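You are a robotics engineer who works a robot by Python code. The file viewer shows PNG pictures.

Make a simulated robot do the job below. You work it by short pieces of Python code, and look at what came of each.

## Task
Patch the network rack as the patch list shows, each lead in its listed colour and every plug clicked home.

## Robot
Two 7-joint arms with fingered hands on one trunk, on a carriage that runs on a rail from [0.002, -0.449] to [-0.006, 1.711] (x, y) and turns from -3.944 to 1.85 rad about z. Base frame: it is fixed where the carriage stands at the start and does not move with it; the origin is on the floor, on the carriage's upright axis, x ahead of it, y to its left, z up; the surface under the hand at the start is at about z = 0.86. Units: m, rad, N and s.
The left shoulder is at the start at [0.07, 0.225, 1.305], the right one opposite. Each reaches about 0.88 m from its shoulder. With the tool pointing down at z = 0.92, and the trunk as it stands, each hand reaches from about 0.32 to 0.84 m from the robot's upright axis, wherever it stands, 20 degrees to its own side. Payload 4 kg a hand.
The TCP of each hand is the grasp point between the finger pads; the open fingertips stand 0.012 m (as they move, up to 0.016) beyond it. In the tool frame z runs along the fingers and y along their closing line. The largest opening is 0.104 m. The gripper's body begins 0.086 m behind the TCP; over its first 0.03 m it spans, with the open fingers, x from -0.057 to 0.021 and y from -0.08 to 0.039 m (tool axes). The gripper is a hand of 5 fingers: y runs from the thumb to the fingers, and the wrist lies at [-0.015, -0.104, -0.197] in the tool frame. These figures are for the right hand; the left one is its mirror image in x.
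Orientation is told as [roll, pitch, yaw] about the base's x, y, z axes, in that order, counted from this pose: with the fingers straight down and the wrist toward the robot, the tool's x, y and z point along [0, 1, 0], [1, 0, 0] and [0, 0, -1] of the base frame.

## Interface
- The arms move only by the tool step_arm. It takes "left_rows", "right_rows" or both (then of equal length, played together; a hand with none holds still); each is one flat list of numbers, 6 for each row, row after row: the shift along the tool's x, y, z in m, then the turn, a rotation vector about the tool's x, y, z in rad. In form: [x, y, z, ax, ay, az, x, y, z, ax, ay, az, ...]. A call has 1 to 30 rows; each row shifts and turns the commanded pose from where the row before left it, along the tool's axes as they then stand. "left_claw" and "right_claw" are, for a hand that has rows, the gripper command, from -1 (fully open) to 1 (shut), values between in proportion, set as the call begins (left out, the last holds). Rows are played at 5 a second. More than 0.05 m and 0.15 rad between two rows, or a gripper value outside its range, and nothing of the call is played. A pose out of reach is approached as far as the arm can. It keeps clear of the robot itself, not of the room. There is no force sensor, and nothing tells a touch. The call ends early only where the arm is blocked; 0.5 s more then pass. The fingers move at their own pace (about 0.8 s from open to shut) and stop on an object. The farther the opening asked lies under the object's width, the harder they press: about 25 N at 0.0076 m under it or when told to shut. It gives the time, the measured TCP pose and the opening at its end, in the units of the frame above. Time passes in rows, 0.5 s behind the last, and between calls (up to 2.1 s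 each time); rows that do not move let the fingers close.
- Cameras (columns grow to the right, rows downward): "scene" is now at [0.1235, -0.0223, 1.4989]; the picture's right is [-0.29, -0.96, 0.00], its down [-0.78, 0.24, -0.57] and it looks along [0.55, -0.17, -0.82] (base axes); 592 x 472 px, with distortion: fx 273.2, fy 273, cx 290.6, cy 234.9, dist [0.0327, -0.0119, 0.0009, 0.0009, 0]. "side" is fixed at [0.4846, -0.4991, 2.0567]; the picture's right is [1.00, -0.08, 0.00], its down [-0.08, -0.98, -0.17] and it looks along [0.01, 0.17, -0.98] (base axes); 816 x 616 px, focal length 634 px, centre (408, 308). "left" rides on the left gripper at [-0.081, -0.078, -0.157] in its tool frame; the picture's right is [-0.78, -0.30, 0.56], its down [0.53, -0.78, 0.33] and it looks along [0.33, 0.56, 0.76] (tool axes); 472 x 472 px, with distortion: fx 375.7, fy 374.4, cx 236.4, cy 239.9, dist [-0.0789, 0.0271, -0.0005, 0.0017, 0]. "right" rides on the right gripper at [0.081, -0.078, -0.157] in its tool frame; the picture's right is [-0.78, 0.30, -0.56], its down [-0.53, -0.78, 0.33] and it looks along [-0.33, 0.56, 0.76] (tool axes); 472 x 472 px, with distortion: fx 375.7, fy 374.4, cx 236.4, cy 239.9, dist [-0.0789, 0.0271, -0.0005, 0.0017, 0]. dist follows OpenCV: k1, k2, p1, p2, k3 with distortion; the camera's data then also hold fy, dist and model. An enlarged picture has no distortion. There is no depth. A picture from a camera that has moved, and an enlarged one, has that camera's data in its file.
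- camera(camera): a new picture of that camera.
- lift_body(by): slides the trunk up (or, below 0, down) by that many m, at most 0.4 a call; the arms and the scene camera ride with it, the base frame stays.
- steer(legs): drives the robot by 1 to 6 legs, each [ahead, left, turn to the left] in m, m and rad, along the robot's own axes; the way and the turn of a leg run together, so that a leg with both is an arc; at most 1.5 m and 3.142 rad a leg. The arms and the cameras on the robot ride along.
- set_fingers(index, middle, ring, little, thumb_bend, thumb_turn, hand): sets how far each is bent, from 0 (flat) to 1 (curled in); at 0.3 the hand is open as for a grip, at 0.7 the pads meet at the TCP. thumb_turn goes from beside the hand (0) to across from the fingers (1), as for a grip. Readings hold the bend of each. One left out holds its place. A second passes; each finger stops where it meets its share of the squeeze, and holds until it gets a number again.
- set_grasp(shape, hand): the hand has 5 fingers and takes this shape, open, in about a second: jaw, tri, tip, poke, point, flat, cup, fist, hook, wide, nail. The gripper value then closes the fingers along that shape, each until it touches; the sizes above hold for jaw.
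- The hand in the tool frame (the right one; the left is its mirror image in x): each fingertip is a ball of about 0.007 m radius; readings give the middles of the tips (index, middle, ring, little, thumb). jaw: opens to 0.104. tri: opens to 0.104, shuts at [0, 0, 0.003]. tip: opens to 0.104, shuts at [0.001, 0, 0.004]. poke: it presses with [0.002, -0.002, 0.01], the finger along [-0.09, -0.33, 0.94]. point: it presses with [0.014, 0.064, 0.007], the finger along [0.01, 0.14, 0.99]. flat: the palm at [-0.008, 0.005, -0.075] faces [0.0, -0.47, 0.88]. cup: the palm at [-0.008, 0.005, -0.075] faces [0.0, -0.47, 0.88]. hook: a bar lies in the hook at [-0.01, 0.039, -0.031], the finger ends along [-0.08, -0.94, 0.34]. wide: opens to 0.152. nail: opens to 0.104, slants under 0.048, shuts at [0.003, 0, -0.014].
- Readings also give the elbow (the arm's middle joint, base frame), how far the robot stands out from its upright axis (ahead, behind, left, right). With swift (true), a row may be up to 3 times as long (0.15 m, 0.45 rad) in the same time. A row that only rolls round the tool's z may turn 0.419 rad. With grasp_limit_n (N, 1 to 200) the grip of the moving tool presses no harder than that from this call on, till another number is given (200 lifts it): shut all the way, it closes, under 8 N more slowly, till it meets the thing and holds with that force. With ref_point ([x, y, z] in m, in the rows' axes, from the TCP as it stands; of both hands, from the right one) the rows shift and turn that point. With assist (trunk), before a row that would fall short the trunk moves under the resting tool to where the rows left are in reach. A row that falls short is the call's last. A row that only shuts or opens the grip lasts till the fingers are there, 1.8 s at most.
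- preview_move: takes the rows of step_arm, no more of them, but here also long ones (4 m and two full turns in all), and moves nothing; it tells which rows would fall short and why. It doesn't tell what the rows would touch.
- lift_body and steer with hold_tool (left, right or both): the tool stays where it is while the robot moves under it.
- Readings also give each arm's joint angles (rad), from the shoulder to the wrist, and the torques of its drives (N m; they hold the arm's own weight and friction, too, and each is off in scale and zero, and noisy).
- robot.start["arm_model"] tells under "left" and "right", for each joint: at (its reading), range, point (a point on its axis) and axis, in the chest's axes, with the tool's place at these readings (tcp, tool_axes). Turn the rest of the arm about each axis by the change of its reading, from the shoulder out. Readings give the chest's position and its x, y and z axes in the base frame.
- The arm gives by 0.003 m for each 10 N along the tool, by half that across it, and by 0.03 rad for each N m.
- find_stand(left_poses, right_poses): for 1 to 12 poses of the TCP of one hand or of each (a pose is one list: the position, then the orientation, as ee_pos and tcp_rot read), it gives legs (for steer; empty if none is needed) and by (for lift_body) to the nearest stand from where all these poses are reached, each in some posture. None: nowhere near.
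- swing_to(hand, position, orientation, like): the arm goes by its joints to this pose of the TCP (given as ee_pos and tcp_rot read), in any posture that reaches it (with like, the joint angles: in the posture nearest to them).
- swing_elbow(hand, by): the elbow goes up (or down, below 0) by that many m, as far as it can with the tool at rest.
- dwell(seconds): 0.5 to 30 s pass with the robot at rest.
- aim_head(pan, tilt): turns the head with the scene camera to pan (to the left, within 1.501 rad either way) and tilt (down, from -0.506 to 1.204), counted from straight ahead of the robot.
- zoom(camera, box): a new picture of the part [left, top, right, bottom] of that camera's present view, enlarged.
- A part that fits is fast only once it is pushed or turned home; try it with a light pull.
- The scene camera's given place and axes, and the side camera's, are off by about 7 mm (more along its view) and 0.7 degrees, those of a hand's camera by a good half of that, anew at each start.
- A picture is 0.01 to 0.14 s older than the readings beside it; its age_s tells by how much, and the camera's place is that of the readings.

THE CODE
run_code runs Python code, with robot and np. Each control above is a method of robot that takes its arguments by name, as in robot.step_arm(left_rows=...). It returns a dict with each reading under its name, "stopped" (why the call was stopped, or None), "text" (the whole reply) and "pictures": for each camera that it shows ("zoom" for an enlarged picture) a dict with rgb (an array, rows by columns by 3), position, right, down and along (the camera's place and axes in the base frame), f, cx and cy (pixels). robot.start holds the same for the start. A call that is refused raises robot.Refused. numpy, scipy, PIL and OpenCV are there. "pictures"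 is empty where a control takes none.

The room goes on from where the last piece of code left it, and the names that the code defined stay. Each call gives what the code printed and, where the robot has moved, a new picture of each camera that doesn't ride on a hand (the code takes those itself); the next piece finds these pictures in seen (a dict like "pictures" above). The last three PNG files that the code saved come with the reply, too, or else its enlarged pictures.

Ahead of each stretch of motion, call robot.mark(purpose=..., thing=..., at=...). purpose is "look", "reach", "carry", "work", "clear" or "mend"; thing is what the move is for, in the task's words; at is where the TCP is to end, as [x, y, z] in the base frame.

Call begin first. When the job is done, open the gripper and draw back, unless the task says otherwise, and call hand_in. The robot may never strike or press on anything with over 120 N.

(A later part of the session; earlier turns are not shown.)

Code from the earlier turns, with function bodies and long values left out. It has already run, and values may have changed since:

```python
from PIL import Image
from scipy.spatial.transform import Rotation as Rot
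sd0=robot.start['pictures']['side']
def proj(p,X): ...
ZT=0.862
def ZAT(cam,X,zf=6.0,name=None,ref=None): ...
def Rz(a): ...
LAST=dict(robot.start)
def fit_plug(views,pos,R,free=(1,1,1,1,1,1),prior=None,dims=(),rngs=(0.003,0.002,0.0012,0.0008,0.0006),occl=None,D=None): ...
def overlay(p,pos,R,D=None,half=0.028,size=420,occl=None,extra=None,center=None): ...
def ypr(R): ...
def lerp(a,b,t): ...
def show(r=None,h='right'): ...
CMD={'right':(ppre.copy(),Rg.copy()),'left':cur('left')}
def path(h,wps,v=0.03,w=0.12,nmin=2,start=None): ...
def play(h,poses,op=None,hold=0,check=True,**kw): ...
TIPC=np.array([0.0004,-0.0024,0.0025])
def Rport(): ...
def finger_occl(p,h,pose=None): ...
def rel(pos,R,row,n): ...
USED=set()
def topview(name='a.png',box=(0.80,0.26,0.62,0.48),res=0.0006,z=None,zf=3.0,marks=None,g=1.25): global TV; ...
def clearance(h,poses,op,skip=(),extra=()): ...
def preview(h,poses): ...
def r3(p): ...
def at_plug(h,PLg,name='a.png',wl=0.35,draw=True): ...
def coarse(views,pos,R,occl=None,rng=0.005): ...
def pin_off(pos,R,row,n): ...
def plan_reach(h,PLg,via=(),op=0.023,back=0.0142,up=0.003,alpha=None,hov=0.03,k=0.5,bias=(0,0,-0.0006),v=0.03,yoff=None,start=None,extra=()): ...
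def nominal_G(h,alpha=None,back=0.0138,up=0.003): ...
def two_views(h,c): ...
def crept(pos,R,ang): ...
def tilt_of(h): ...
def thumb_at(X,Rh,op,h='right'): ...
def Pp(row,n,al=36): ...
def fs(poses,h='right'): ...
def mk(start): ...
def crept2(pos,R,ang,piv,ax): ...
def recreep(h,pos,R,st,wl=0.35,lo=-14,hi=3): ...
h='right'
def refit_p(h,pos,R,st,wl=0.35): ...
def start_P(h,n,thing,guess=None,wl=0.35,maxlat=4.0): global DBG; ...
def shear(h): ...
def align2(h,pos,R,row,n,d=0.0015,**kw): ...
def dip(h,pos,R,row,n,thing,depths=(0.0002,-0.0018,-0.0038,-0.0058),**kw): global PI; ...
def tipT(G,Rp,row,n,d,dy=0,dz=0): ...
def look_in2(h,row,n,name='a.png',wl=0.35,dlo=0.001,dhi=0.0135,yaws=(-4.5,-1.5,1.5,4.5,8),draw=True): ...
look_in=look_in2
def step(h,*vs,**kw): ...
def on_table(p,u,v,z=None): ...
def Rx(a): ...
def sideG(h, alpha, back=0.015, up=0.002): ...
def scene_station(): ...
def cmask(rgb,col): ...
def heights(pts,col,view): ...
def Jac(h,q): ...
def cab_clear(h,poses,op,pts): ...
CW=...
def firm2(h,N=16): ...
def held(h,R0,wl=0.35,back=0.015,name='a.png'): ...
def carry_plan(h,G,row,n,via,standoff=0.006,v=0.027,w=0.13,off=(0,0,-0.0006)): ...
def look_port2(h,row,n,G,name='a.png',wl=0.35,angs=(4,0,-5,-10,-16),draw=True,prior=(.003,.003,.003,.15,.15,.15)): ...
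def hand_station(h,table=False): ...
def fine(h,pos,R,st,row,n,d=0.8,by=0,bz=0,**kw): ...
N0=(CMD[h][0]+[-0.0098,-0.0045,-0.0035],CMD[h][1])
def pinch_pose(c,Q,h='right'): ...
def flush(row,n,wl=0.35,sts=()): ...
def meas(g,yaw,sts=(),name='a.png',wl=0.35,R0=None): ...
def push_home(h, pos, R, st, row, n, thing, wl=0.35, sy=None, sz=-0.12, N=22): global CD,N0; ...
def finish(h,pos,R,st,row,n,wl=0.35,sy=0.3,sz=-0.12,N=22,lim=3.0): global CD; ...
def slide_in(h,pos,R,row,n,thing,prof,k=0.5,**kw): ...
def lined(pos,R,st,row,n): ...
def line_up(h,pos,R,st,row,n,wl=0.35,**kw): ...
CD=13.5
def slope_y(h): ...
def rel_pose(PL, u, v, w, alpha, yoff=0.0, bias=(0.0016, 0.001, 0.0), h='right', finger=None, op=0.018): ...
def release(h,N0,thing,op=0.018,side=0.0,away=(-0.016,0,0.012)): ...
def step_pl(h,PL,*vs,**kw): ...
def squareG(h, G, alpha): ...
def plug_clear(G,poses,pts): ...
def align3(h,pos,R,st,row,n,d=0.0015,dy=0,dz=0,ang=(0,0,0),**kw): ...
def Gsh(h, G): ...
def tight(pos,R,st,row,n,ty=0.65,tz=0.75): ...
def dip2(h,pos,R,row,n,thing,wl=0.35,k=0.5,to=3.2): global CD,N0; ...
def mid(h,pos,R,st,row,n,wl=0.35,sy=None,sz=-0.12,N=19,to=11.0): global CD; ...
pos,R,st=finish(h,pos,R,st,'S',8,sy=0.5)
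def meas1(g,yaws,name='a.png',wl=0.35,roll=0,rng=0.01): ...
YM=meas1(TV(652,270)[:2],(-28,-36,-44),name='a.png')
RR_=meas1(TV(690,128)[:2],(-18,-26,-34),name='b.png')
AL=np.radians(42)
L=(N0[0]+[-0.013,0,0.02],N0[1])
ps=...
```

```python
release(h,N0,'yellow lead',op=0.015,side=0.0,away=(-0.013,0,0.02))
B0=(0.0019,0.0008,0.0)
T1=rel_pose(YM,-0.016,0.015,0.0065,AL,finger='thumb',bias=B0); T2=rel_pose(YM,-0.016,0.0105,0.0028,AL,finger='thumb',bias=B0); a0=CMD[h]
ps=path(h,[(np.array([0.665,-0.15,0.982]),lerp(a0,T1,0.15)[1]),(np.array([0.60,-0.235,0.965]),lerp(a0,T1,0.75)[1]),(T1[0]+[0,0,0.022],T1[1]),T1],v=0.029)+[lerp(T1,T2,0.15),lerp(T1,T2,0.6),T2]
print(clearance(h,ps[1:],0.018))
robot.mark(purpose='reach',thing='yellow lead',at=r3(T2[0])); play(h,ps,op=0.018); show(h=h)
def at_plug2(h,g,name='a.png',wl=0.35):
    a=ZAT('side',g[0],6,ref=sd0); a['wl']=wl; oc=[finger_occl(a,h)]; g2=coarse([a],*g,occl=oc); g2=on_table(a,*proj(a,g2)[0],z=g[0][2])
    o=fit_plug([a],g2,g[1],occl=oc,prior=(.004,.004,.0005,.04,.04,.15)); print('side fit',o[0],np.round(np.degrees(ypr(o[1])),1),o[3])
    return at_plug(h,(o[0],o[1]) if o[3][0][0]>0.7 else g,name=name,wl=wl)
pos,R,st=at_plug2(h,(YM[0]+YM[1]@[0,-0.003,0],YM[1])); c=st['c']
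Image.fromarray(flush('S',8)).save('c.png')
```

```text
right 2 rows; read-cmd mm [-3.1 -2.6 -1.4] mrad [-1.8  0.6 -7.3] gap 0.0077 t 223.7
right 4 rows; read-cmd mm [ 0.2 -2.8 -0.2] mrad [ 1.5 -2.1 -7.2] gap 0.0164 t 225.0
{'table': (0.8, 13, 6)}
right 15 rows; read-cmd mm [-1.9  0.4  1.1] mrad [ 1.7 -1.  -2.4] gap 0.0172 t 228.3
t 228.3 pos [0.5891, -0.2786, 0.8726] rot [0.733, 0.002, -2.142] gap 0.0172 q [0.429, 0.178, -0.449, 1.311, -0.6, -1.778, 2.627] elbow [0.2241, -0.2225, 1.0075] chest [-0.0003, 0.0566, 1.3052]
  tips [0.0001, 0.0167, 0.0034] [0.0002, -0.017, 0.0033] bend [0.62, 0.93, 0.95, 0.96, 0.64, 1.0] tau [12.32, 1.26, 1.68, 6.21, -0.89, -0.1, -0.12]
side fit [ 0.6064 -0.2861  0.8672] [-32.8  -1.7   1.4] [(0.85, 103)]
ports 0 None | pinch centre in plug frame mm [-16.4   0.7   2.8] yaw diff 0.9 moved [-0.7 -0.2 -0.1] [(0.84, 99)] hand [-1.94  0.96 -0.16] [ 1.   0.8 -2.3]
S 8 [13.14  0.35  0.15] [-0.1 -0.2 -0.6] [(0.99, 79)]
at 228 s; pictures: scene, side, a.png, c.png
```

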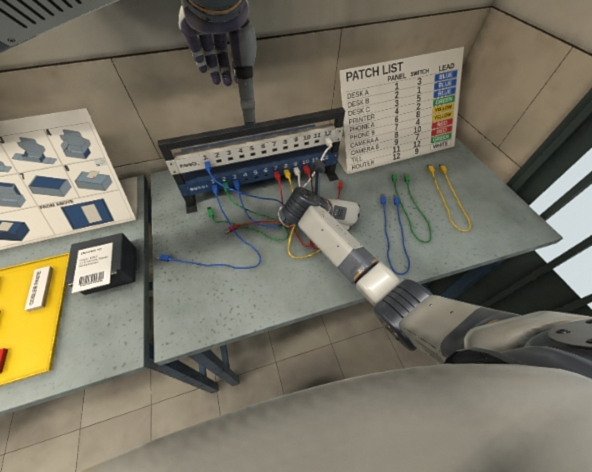

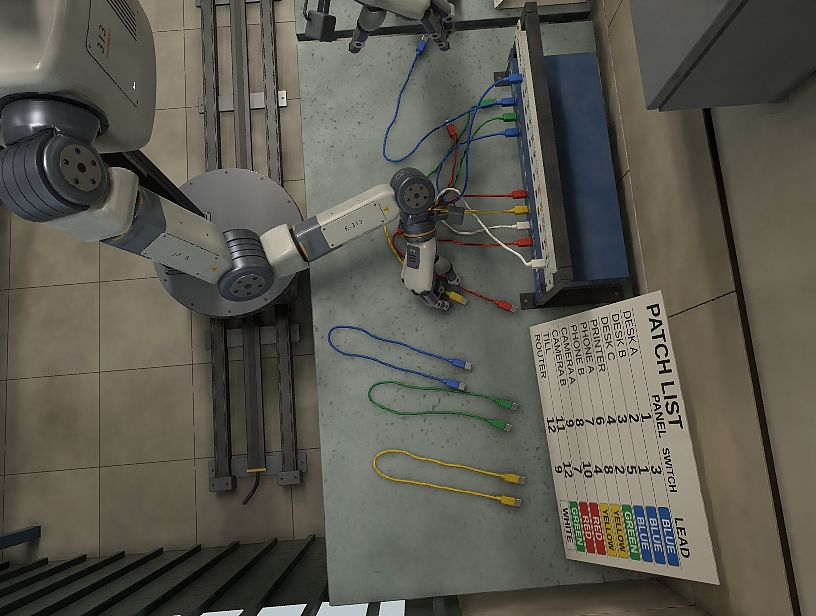

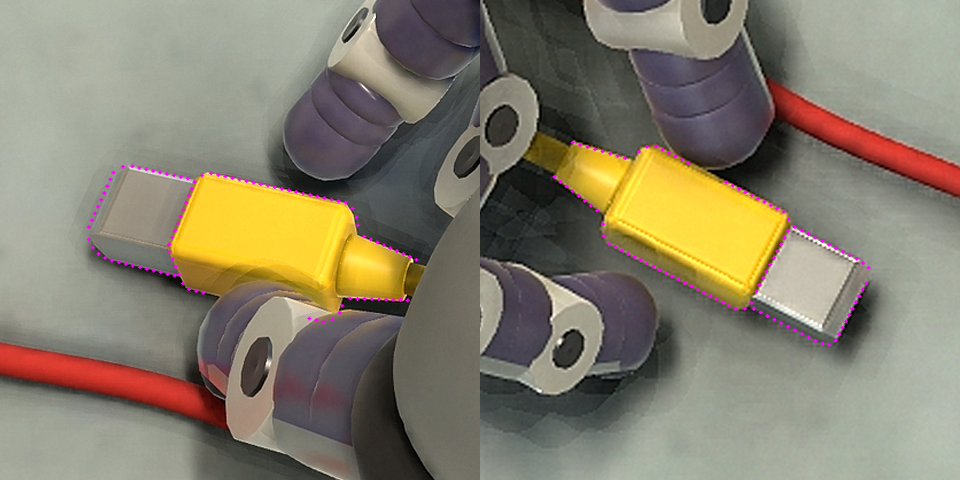

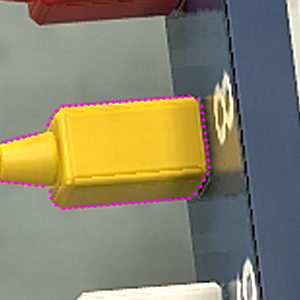

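```python
def hinge(h,pos,R,st,G):
    Gt=st['T'][1].T@R; return float(np.degrees(Rot.from_matrix(Gt@G[1].T).as_rotvec()@[0,-1,0]))
def ahead(h,pos,R,st,deg):
    T=st['T']; return crept2(pos,R,np.radians(deg),T[0]+T[1]@(TIPC*np.array([1 if h=='right' else -1,1,1])),-T[1][:,1])
def fine2(h,pos,R,st,row,n,d=1.0,k=0.65,bz=0.0,extra=(0,0),**kw):
    t,a=rel(pos,R,row,n); T0=st['T']; Gt=(T0[1].T@(pos-T0[0]),T0[1].T@R); dx=-t[0]-d
    cy,cz=k*(0.1-t[1])+extra[0],k*(0.2+bz-t[2])+extra[1]
    step(h,(dx*0.4,cy,cz),(dx,cy,cz))
    return look_port2(h,row,n,Gt,angs=(0,-4),**kw)
def dock(h,row,n,G,thing,wl=0.35,first=None):
    global DL
    pos,R,st=first or look_port2(h,row,n,Gsh(h,G),wl=wl,angs=(3,-2,-7,-12),name='a.png')
    th=hinge(h,pos,R,st,G); t,a=rel(pos,R,row,n); dl=float(np.clip(0.5*(th+1.0),-4,0)); print('hinge',round(th,1),'expect',round(dl,1))
    if st['q']<0.55 or abs(a[0])>13 or abs(a[2])>13 or abs(a[1])>18: print('HOLD'); return pos,R,st,False
    p2,R2=ahead(h,pos,R,st,dl); a2=rel(p2,R2,row,n)[1]
    ang=(float(np.clip(a2[0]*0.25,-1.2,1.2)),float(np.clip(a2[1],-2.5,1)),float(np.clip(a2[2]*0.3,-1.5,1.5)))
    pos,R,st=align3(h,p2,R2,st,row,n,d=0.0018,dy=0.0001,dz=0.0002+0.8*dl*0.0005,ang=ang,wl=wl,name='a.png')
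    for it in range(3):
        th2=hinge(h,pos,R,st,G); dl=th2-th; th=th2; dl=float(np.clip(dl,-6,0)) if dl<-1.2 else 0.0; DL=dl
        p2,R2=ahead(h,pos,R,st,0.8*dl); print('hinge',round(th,1),'creep',round(dl,1),'pred',*rel(p2,R2,row,n))
        t,a=rel(p2,R2,row,n)
        if st['q']>0.55 and abs(t[1]-0.1)<0.75 and abs(t[2]-0.2)<0.85 and abs(a[0])<3.2 and abs(a[1])<8 and abs(a[2])<4.2:
            pos,R,st=dip2(h,p2,R2,row,n,thing,wl=wl); return pos,R,st,True
        if it==2 or st['q']<0.55: break
        if abs(a[0])>3.2 or abs(a[2])>4.2 or abs(a[1])>8:
            p2,R2=ahead(h,pos,R,st,dl); pos,R,st=align3(h,p2,R2,st,row,n,d=0.0012,dy=0.0001,dz=0.0002+0.8*dl*0.0005,ang=(0,-1.5,0),wl=wl,name='a.png')
        else: pos,R,st=fine2(h,p2,R2,st,row,n,d=min(1.2,-t[0]),extra=(0,0.8*dl*0.5),wl=wl,name='a.png')
    print('HOLD'); return pos,R,st,False
firm2(h,17)
G2=nominal_G(h,alpha=AL,back=0.016)
ps=carry_plan(h,G2,'P',6,[((0.587,-0.265,0.91),0.1),((0.59,-0.19,0.995),0.55),((0.645,-0.095,1.02),0.97)],off=(0.0012,0.0006,-0.0006),v=0.03)
print(len(ps),clearance(h,ps[1:],0.008),cab_clear(h,ps,0.008,CW)); preview(h,ps)
pos,R,G=held(h,Rz(np.radians(-31)),name='a.png',back=0.016)
```

```text
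right 1 rows; read-cmd mm [-2.1  0.2  0.7] mrad [ 1.1  1.7 -1.4] gap 0.0098 t 229.5
t 229.5 pos [0.5889, -0.2788, 0.8722] rot [0.731, 0.0, -2.141] gap 0.0098 q [0.429, 0.178, -0.449, 1.309, -0.6, -1.778, 2.627] elbow [0.2241, -0.2225, 1.0075] chest [-0.0003, 0.0565, 1.3052]
  tips [0.0004, 0.0127, 0.0044] [0.0011, -0.0121, 0.0016] bend [0.66, 0.96, 0.98, 0.99, 0.67, 1.0] tau [13.08, 0.56, 1.13, 6.53, -1.06, -0.06, -0.11]
sep 24.8 shear -1.6
15 {} [(62, 21, -44), (73, 21, -60), (75, 9, 2), (71, 7, 4), (65, 6, -2), (58, 6, -25), (58, 6, -42), (58, 6, -55), (60, 6, -68), (64, 0, -71), (71, 0, -76), (78, 0, -76), (77, 15, -89), (77, 15, -88), (78, 15, -87)]
15 rows: every row is in reach
held [ 0.6045 -0.2882  0.8677] [-31.6   0.8   1.3] [(0.83, 81), (0.75, 87)] pinch [-16.4   2.7   1.3] hand [-2.08  0.73 -0.54] ports 0
at 229 s; pictures: scene, side, a.png
```

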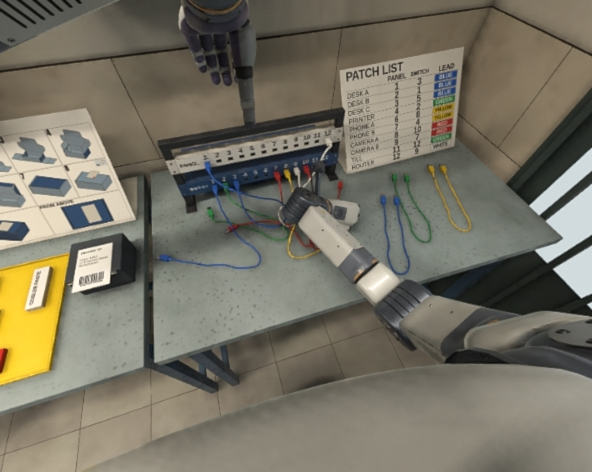

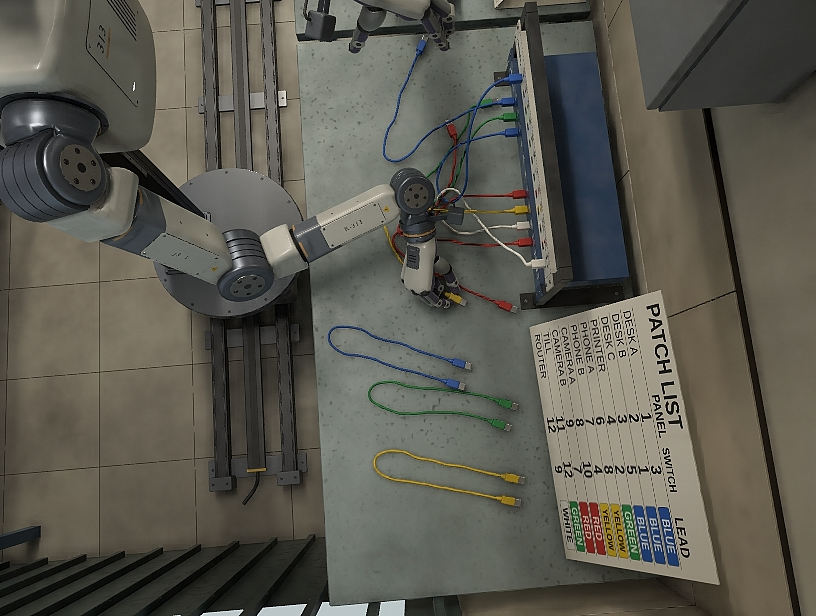

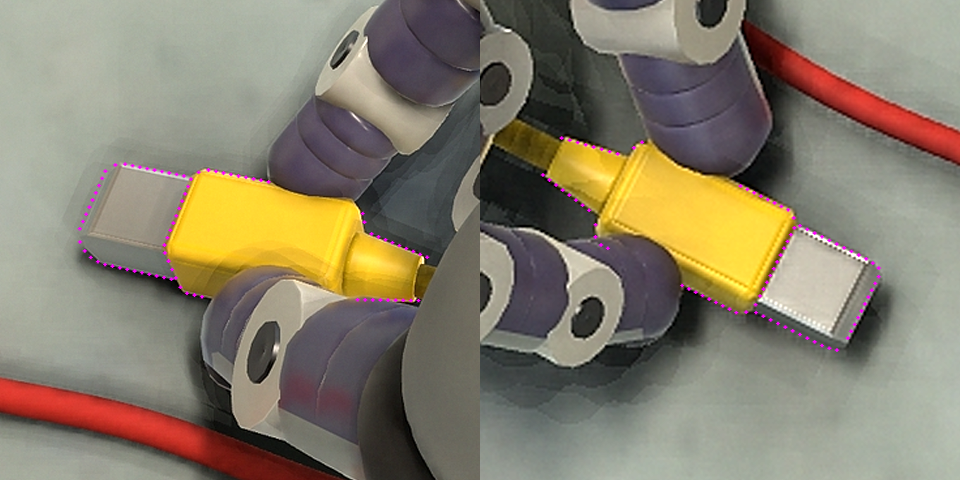

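```python
ps=carry_plan(h,G2,'P',6,[((0.587,-0.265,0.91),0.1),((0.60,-0.19,0.988),0.55),((0.655,-0.10,1.017),0.97)],off=(0.0012,0.0006,-0.0006),v=0.031)
robot.mark(purpose='carry',thing='yellow lead',at=r3(ps[-1][0])); play(h,ps); show(h=h); FREE=dict(LAST)
pos,R,st,ok=dock(h,'P',6,G2,'yellow lead')
if ok: pos,R,st=mid(h,pos,R,st,'P',6,sz=-0.05)
show(h=h)
```

```text
right 14 rows; read-cmd mm [ 0.1 -2.2  0.7] mrad [ 4.   2.  -5.8] gap 0.0098 t 232.9
t 232.9 pos [0.7022, -0.078, 1.0194] rot [0.731, 0.004, -1.574] gap 0.0098 q [0.75, -0.009, -0.653, 1.302, -0.496, -1.723, 2.246] elbow [0.3104, -0.1584, 1.0672] chest [-0.0008, 0.0565, 1.304]
  tips [0.0004, 0.0127, 0.0044] [-0.0006, -0.0119, 0.0027] bend [0.66, 1.0, 1.0, 1.0, 0.67, 1.0] tau [16.14, -2.52, 1.73, 6.2, -1.11, 0.4, -0.09]
P6: ports 12 rms 0.39 | tip mm, ypr deg [-4.23 -2.26  1.46] [ 0.1 -2.9  3.6] [(0.87, 82), (0.86, 81)] hand [-0.44 -1.62  0.43] pinch [-16.9   3.5   2.7] shear 2.3
hinge -2.9 expect -0.9
right 3 rows; read-cmd mm [-2.4 -2.4 -0.5] mrad [  5.2  -0.7 -11.6] gap 0.0098 t 233.9
P6: ports 12 rms 0.65 | tip mm, ypr deg [-2.86  0.52 -1.17] [-0.2 -2.1  1.7] [(0.92, 83), (0.89, 75)] hand [-1.46 -1.05 -0.06] pinch [-16.8   3.5   2.9] shear 2.3
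hinge -3.4 creep 0.0 pred [-2.86  0.52 -1.17] [-0.2 -2.1  1.7]
right 2 rows; read-cmd mm [-1.6 -0.5  1.1] mrad [  5.2  -0.7 -11.6] gap 0.0098 t 234.5
P6: ports 12 rms 0.6 | tip mm, ypr deg [-1.24  1.01  0.05] [-0.3 -1.9  0.9] [(0.87, 82), (0.88, 75)] hand [-1.49 -0.3   0.38] pinch [-16.9   3.4   2.9] shear 2.3
hinge -3.1 creep 0.0 pred [-1.24  1.01  0.05] [-0.3 -1.9  0.9]
right 2 rows; read-cmd mm [-0.9 -1.7  1.3] mrad [  5.2  -0.7 -11.6] gap 0.0098 t 235.1
P6: ports 12 rms 0.64 | tip mm, ypr deg [-0.55  0.15  0.36] [-0.2 -2.1  1.7] [(0.87, 71), (0.89, 63)] hand [-0.87 -0.58  0.5 ] pinch [-16.9   3.5   2.9] shear 2.3
hinge -3.4 creep 0.0 pred [-0.55  0.15  0.36] [-0.2 -2.1  1.7]
right 3 rows; read-cmd mm [-1.7 -1.8  2. ] mrad [  5.2  -0.7 -11.6] gap 0.0098 t 235.9
P6 in: tip,ypr [2.72 0.11 0.28] [-0.6 -1.6  0.5] [(0.91, 65), (0.89, 56)] pin [ 0.4 -0.5] ports 10 hand [-1.05 -0.31  0.94] force [3.5 1.2 0.5] index u,w [-15.5   2.4] thumb u,w [-17.2   1.9] shear 2.3
right 4 rows; read-cmd mm [-3.6 -1.9  2. ] mrad [ 0.2  3.3 -8.7] gap 0.0097 t 237.2
P6 in: tip,ypr [7.28 0.16 0.35] [-0.4  0.7  0.1] [(0.89, 53), (0.8, 45)] pin [0.4 0.7] ports 10 hand [-3.04 -1.13  1.69] force [6.4 2.1 1.2] index u,w [-14.3   2.1] thumb u,w [-15.    2.2] shear -0.2
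t 237.2 pos [0.7142, -0.0745, 1.0204] rot [0.706, -0.044, -1.58] gap 0.0097 q [0.827, -0.019, -0.712, 1.185, -0.457, -1.726, 2.269] elbow [0.3282, -0.1521, 1.0864] chest [-0.0022, 0.0555, 1.305]
  tips [0.0004, 0.0127, 0.0044] [0.0005, -0.0104, 0.003] bend [0.66, 1.0, 1.0, 1.0, 0.67, 1.0] tau [18.89, -3.66, 1.94, 6.94, -1.21, 1.66, -0.1]
at 237 s; pictures: scene, side, a.png, b.png, c.png
```

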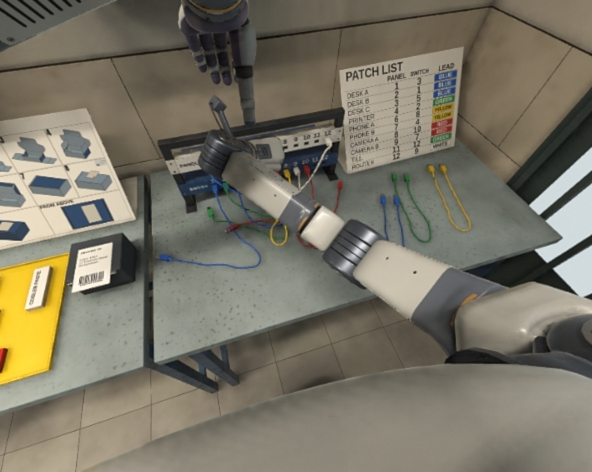

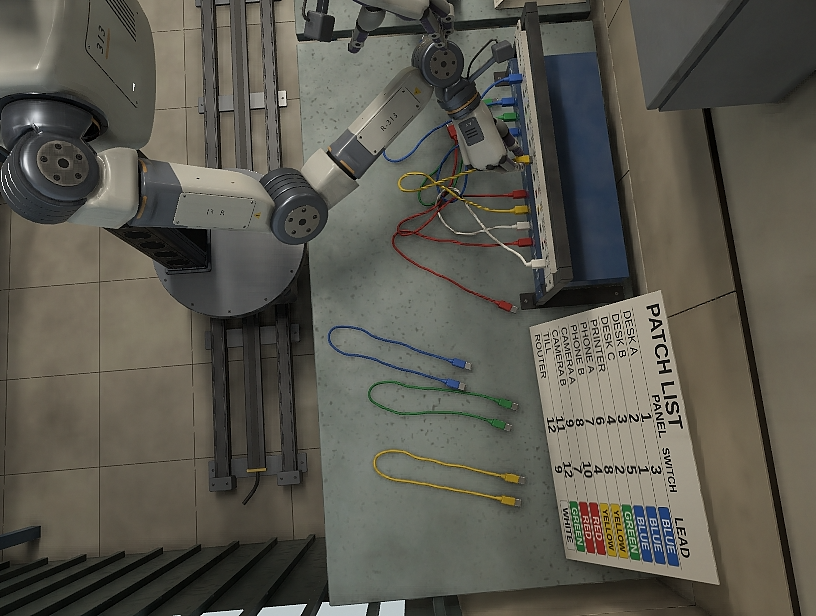

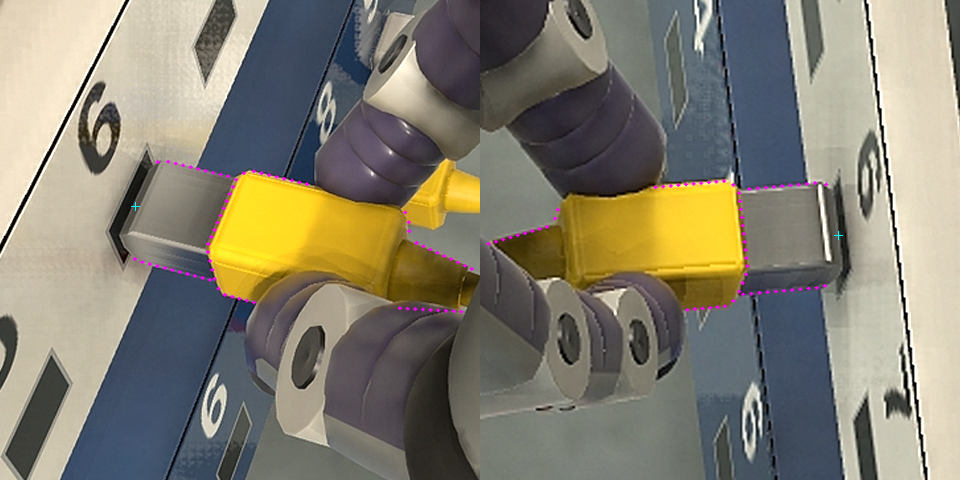

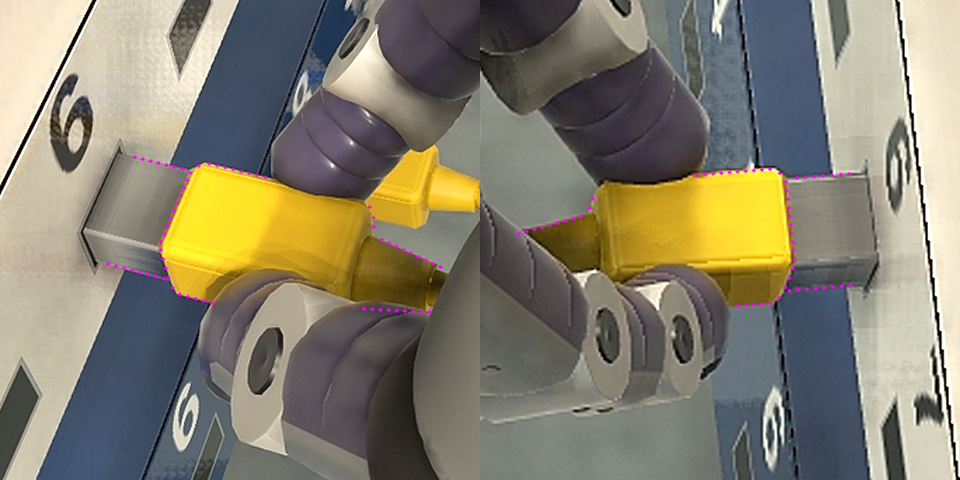

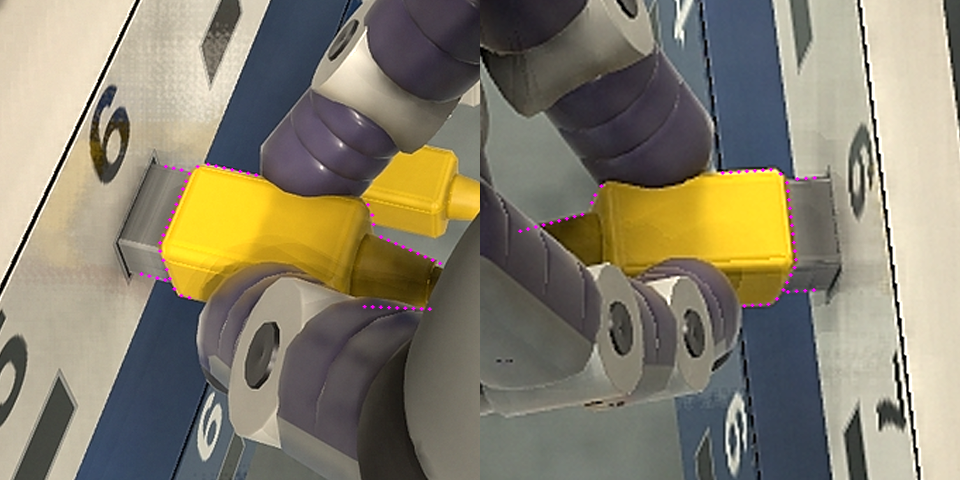

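```python
pos,R,st=finish(h,pos,R,st,'P',6,sy=slope_y(h)*0.9,sz=-0.12); show(h=h)
RR_=meas1(RR_[0][:2],(-20,-28,-36),name='b.png')
topview('a.png',box=(0.78,0.20,0.60,0.40),res=0.00056)
```

```text
right 5 rows; read-cmd mm [-9.  -3.2  2.4] mrad [ -1.8   1.4 -13.7] gap 0.0092 t 238.8
P6 in: tip,ypr [13.03  0.43 -0.1 ] [ 0.3 -0.1  0.5] [(0.87, 45), (0.78, 36)] pin [ 0.3 -0.2] ports 9 hand [-7.83 -3.11  2.79] force [15.6  4.  -0.8] index u,w [-13.3   2.4] thumb u,w [-15.2   1.8] shear 3.7
t 238.8 pos [0.7205, -0.0736, 1.0191] rot [0.708, -0.046, -1.585] gap 0.0092 q [0.859, -0.024, -0.733, 1.124, -0.429, -1.707, 2.295] elbow [0.3324, -0.1492, 1.0938] chest [-0.005, 0.0555, 1.3065]
  tips [0.0004, 0.0127, 0.0044] [-0.0011, -0.0104, 0.0024] bend [0.66, 1.0, 1.0, 1.0, 0.67, 1.0] tau [20.26, -4.29, 2.1, 6.77, -1.22, 3.28, 0.15]
plug [ 0.6988 -0.3097  0.8671] [-28.7  -1.9   2.3] [(0.94, 112)]
at 239 s; pictures: scene, side, c.png, b.png, a.png
```

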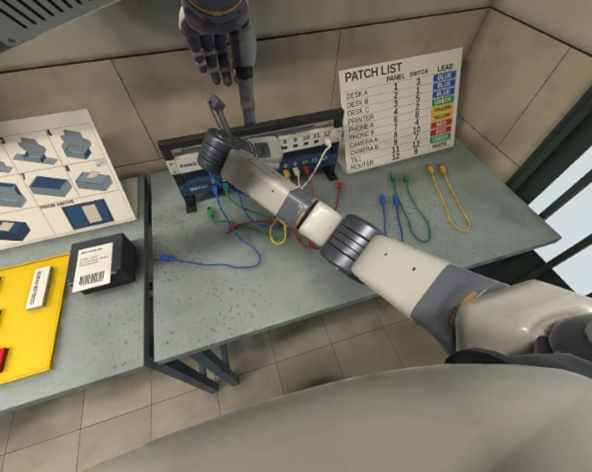

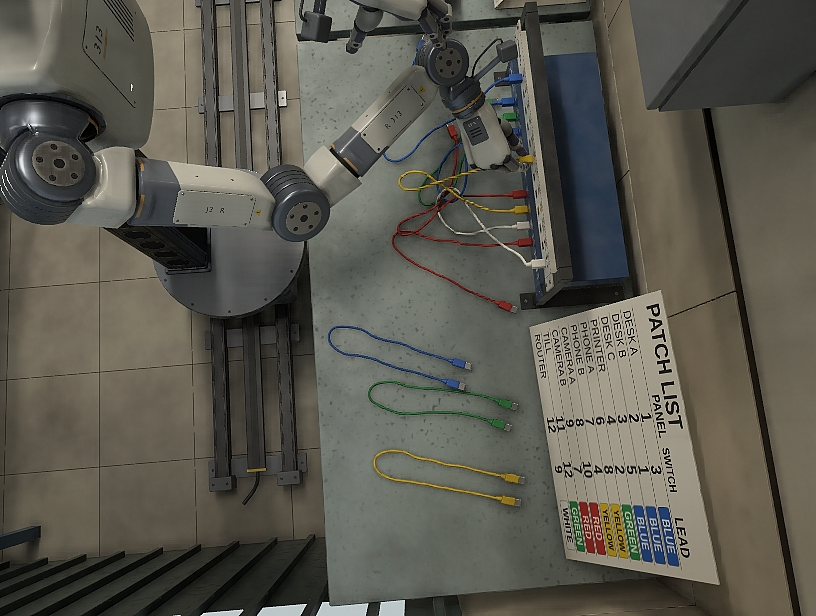

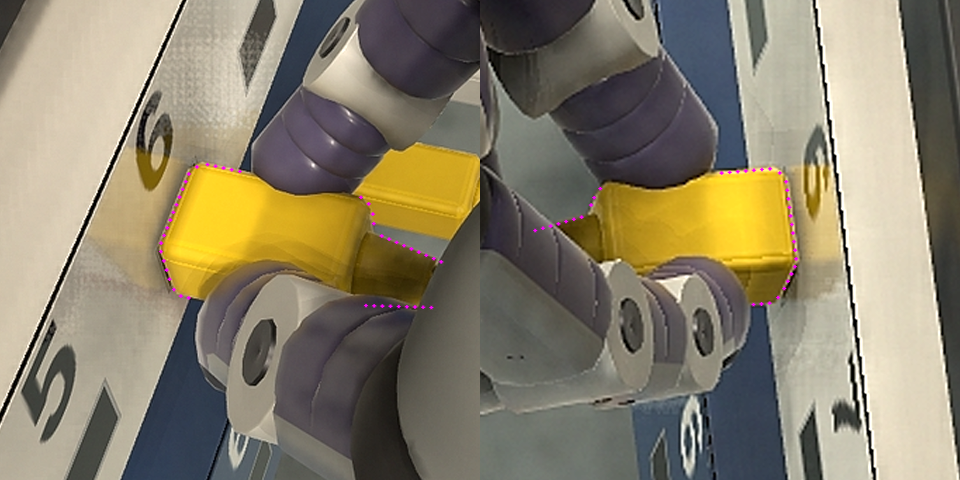

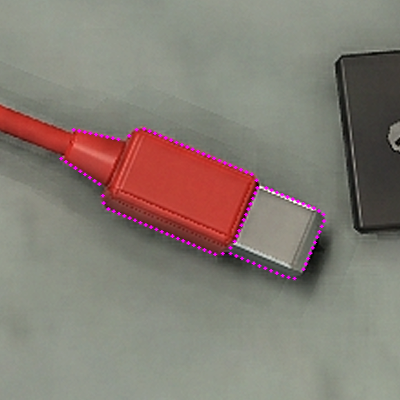

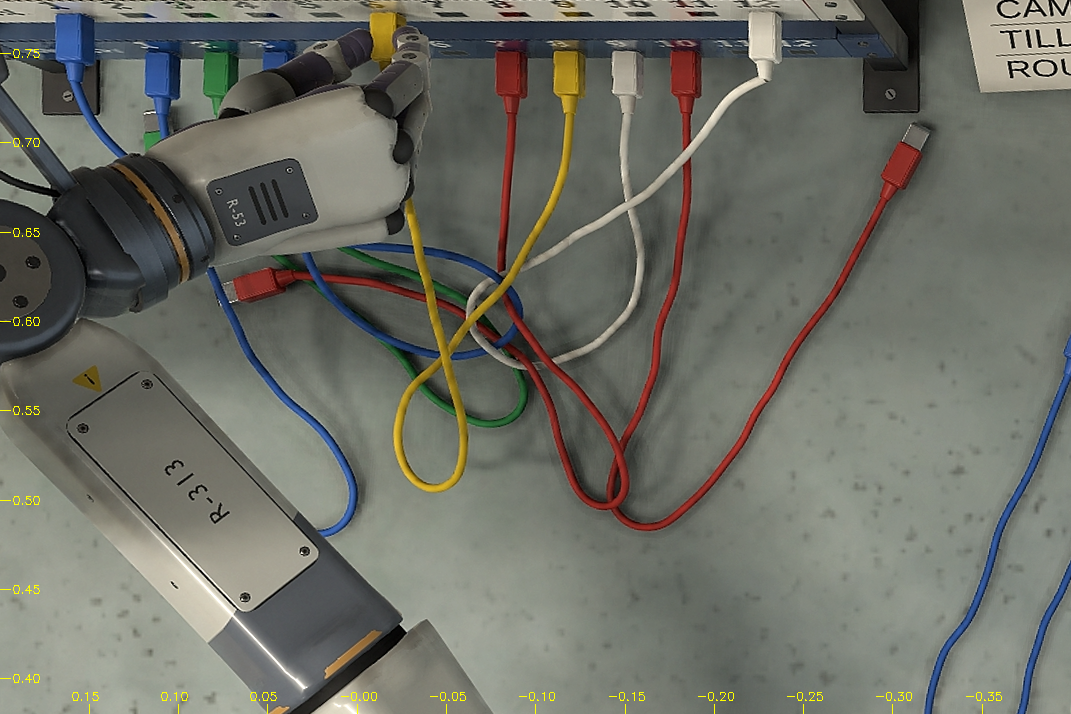

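```python
USED.add(('P',6))
release(h,N0,'yellow lead',op=0.02,away=(-0.014,0,0.02))
ps=plan_reach(h,RR_,via=[((0.645,-0.13,1.04),0.15),((0.60,-0.235,0.985),0.65),((0.63,-0.28,0.915),0.97)],alpha=AL,back=0.016,yoff=np.radians(-1),hov=0.02,k=0.6,op=0.022,bias=(0.0019,0.0008,0.0),v=0.031)
print(len(ps),cab_clear(h,ps,0.022,CW))
robot.mark(purpose='reach',thing='red lead',at=r3(ps[-1][0])); play(h,ps,op=0.022); show(h=h)
pos,R,st=at_plug(h,RR_,name='a.png'); c=st['c']
def okc(c): return -0.0178<c[0]<-0.0138 and abs(c[1])<0.0038 and 0.0012<c[2]<0.0042
if okc(c): firm2(h,17); pos,R,G=held(h,RR_[1],name='b.png',back=0.016)
Image.fromarray(flush('P',6)).save('c.png')
```

```text
right 2 rows; read-cmd mm [-0.1 -0.8  1.1] mrad [ 1.2  0.3 -3.6] gap 0.0092 t 239.7
right 4 rows; read-cmd mm [-1.1 -2.7 -0.6] mrad [ 1.2  2.3 -5.7] gap 0.0181 t 241.1
clearance {'table': (1.0, 14, 6), 'footR': (8.6, 14, 6)}
16 [(98, 15, -109), (97, 15, -110), (89, 0, -87), (81, 0, -86), (76, 0, -83), (69, 6, -77), (57, 6, -60), (53, 6, -41), (53, 6, -22), (52, 7, -14), (49, 9, -11), (43, 10, -15), (31, 10, -1), (16, 21, -44), (2, 21, -32), (-8, 21, -20)]
right 16 rows; read-cmd mm [-3.6 -1.4  0.7] mrad [ 8.1  0.  -5.7] gap 0.0202 t 244.9
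t 244.9 pos [0.6801, -0.3037, 0.8724] rot [0.729, 0.007, -2.094] gap 0.0202 q [0.7, 0.133, -0.449, 0.855, -0.546, -1.536, 2.644] elbow [0.3012, -0.2083, 1.056] chest [-0.0006, 0.0567, 1.3045]
  tips [-0.0005, 0.0175, 0.0042] [0.0003, -0.0185, 0.0033] bend [0.6, 0.93, 0.95, 0.96, 0.63, 1.0] tau [15.53, 1.43, 0.88, 6.02, -0.94, -0.24, -0.18]
ports 0 None | pinch centre in plug frame mm [-17.    1.2   3.9] yaw diff 0.5 moved [-0.5 -1.  -0.3] [(0.94, 113)] hand [-2.68 -0.35  0.79] [ 8.3  0.4 -4.7]
right 1 rows; read-cmd mm [-4.  -1.5  0.3] mrad [ 8.6  0.9 -5.7] gap 0.0087 t 245.8
t 246.3 pos [0.6798, -0.3038, 0.872] rot [0.728, 0.007, -2.094] gap 0.0103 q [0.7, 0.133, -0.449, 0.855, -0.546, -1.536, 2.642] elbow [0.3004, -0.2068, 1.0578] chest [-0.0005, 0.0568, 1.3045]
  tips [0.0018, 0.0121, 0.0042] [0.0017, -0.0119, 0.003] bend [0.66, 0.97, 0.99, 1.0, 0.67, 1.0] tau [16.69, 0.37, 0.49, 6.48, -1.01, -0.12, -0.11]
sep 24.0 shear 0.2
held [ 0.6969 -0.3117  0.8687] [-27.8   1.    1.5] [(0.8, 79), (0.82, 83)] pinch [-16.3   2.6   1.5] hand [-2.95 -0.58  0.4 ] ports 0
P 6 [12.87  0.16  0.11] [-0.4  0.  -1. ] [(0.95, 81)]
at 246 s; pictures: scene, side, a.png, b.png, c.png
```

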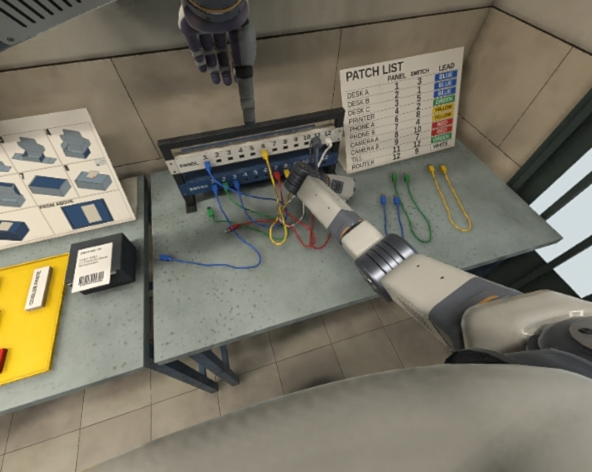

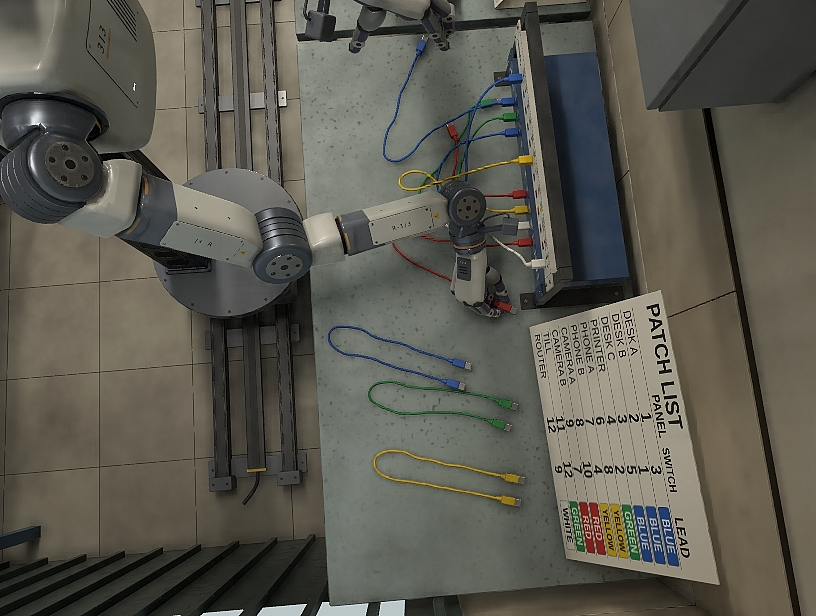

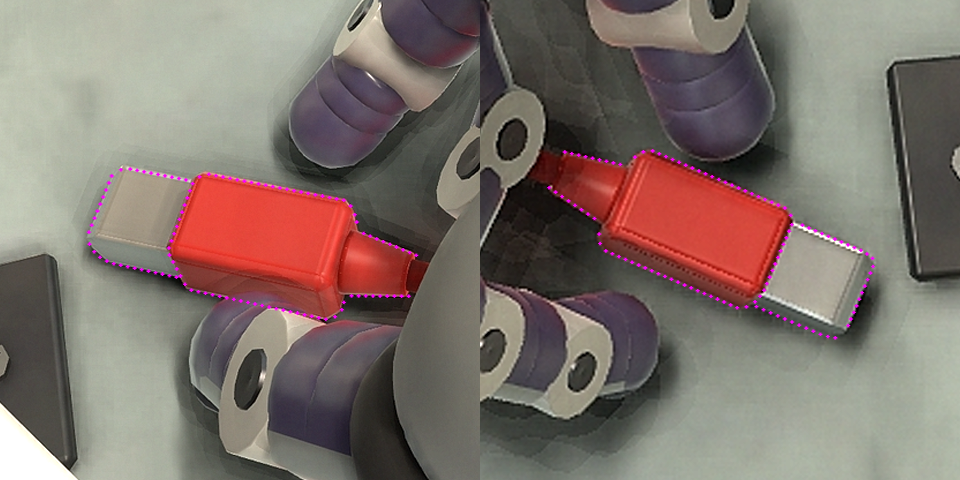

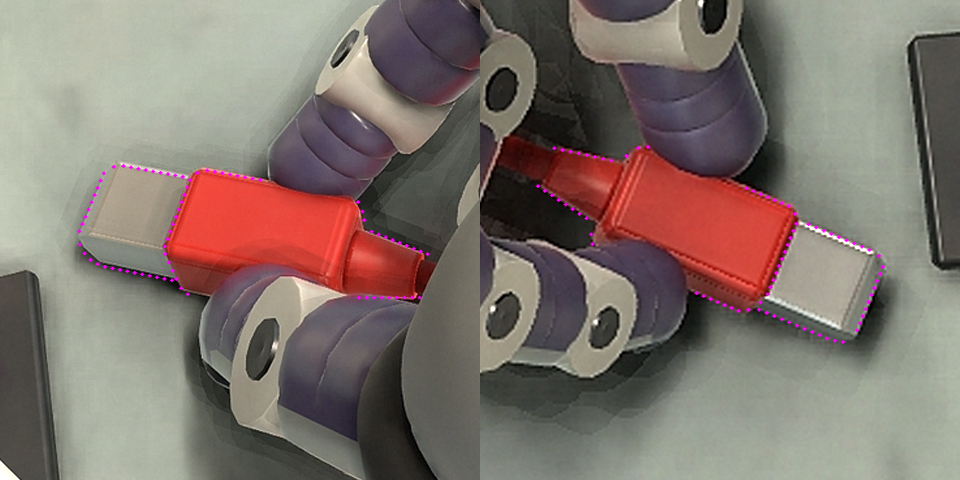

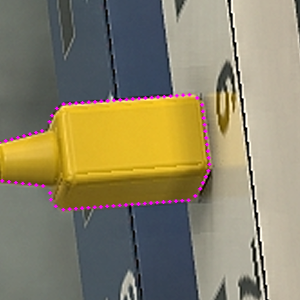

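```python
OFFP=(0.0008,0.0020,-0.0014)
ps=carry_plan(h,G2,'P',8,[((0.668,-0.295,0.893),0.05),((0.625,-0.26,0.94),0.35),((0.615,-0.195,1.003),0.75),((0.665,-0.148,1.018),0.98)],off=OFFP,v=0.031)
print(len(ps),clearance(h,ps[1:],0.008),cab_clear(h,ps,0.008,CW),plug_clear(G2,ps,CW))
robot.mark(purpose='carry',thing='red lead',at=r3(ps[-1][0])); play(h,ps); show(h=h); FREE=dict(LAST)
pos,R,st,ok=dock(h,'P',8,G2,'red lead')
if ok:
    pos,R,st=mid(h,pos,R,st,'P',8,sz=-0.08)
    if CD>10: pos,R,st=finish(h,pos,R,st,'P',8,sy=slope_y(h)*0.9,sz=-0.1)
show(h=h)
```

```text
13 {} [(4, 21, -31), (22, 21, -44), (37, 10, -8), (47, 9, -3), (48, 7, 0), (42, 6, -8), (44, 6, -34), (50, 6, -51), (52, 6, -60), (54, 0, -61), (60, 0, -62), (65, 13, -77), (63, 15, -74)] [112, 100, 89, 74, 56, 38, 31, 39, 44, 53, 59, 67, 74]
right 13 rows; read-cmd mm [-0.  -1.8  0.7] mrad [ 1.  -1.  -8.8] gap 0.0082 t 249.5
t 249.5 pos [0.7018, -0.138, 1.0186] rot [0.734, 0.001, -1.577] gap 0.0082 q [0.717, 0.117, -0.613, 1.395, -0.435, -1.691, 2.199] elbow [0.3029, -0.2026, 1.061] chest [-0.0004, 0.057, 1.3048]
  tips [0.0018, 0.0121, 0.0042] [0.0017, -0.0119, 0.003] bend [0.65, 1.0, 1.0, 1.0, 0.67, 1.0] tau [16.88, -0.72, 2.37, 5.94, -1.02, 0.49, -0.13]
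P8: ports 6 rms 0.21 | tip mm, ypr deg [-3.94  1.16  1.45] [ 1.7 -3.5  0.3] [(0.91, 81), (0.85, 81)] hand [-0.18 -0.92  1.  ] pinch [-17.2   2.8   3. ] shear 0.2
hinge -3.5 expect -1.2
right 3 rows; read-cmd mm [-1.1 -2.7  1.7] mrad [ 1.3 -0.  -5.9] gap 0.0082 t 250.5
P8: ports 6 rms 0.41 | tip mm, ypr deg [-2.89 -0.22 -1.15] [ 0.7 -2.3  3.3] [(0.79, 81), (0.92, 78)] hand [-1.24 -1.18  0.27] pinch [-17.2   3.2   2.8] shear 0.2
hinge -4.5 creep 0.0 pred [-2.89 -0.22 -1.15] [ 0.7 -2.3  3.3]
right 2 rows; read-cmd mm [ 0.4 -1.9  1.7] mrad [ 1.3 -0.  -5.9] gap 0.0082 t 251.1
P8: ports 5 rms 0.76 | tip mm, ypr deg [-0.43  0.18 -0.3 ] [ 0.8 -2.3  2.8] [(0.88, 69), (0.9, 68)] hand [-0.48 -0.97  0.29] pinch [-17.2   3.2   2.9] shear 0.2
hinge -4.4 creep 0.0 pred [-0.43  0.18 -0.3 ] [ 0.8 -2.3  2.8]
right 2 rows; read-cmd mm [-1.8 -2.4 -0.2] mrad [ 1.3 -0.  -7.9] gap 0.0082 t 251.7
P8 in: tip,ypr [ 1.87 -0.36  0.  ] [ 0.8 -3.3  2. ] [(0.86, 65), (0.88, 67)] pin [-0.8 -1.6] ports 4 hand [-1.73 -1.4   0.02] force [0.7 1.4 0.3] index u,w [-15.6   3.1] thumb u,w [-15.3   3.1] shear 0.2
right 5 rows; read-cmd mm [-2.2 -3.5  0.1] mrad [ 2.4  4.  -9.9] gap 0.0092 t 253.2
P8 in: tip,ypr [ 6.95  0.16 -0.19] [-1.   0.8  1.2] [(0.86, 50), (0.92, 50)] pin [0.6 0.2] ports 4 hand [-3.05 -1.89  0.23] force [2.2 2.2 1. ] index u,w [-14.    2.6] thumb u,w [-14.9   3.2] shear 0.5
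right 5 rows; read-cmd mm [-6.4 -3.8  2. ] mrad [  1.4   4.  -12.9] gap 0.0089 t 254.8
P8 in: tip,ypr [12.9   0.25 -0.55] [0.1 1.5 0.4] [(0.85, 47), (0.92, 36)] pin [0.2 0.2] ports 4 hand [-7.38 -3.52  2.05] force [13.2  4.4  0.9] index u,w [-12.9   3.4] thumb u,w [-15.9   2.7] shear 8.2
t 254.8 pos [0.7225, -0.1359, 1.0202] rot [0.691, -0.003, -1.604] gap 0.0089 q [0.798, 0.063, -0.595, 1.234, -0.429, -1.676, 2.194] elbow [0.3233, -0.1814, 1.0812] chest [-0.0033, 0.0549, 1.3063]
  tips [0.0018, 0.0121, 0.0042] [-0.0014, -0.0101, 0.0021] bend [0.66, 1.0, 1.0, 1.0, 0.67, 1.0] tau [21.37, -3.41, 1.78, 7.29, -1.2, 3.26, 0.16]
at 255 s; pictures: scene, side, a.png, b.png, c.png
```

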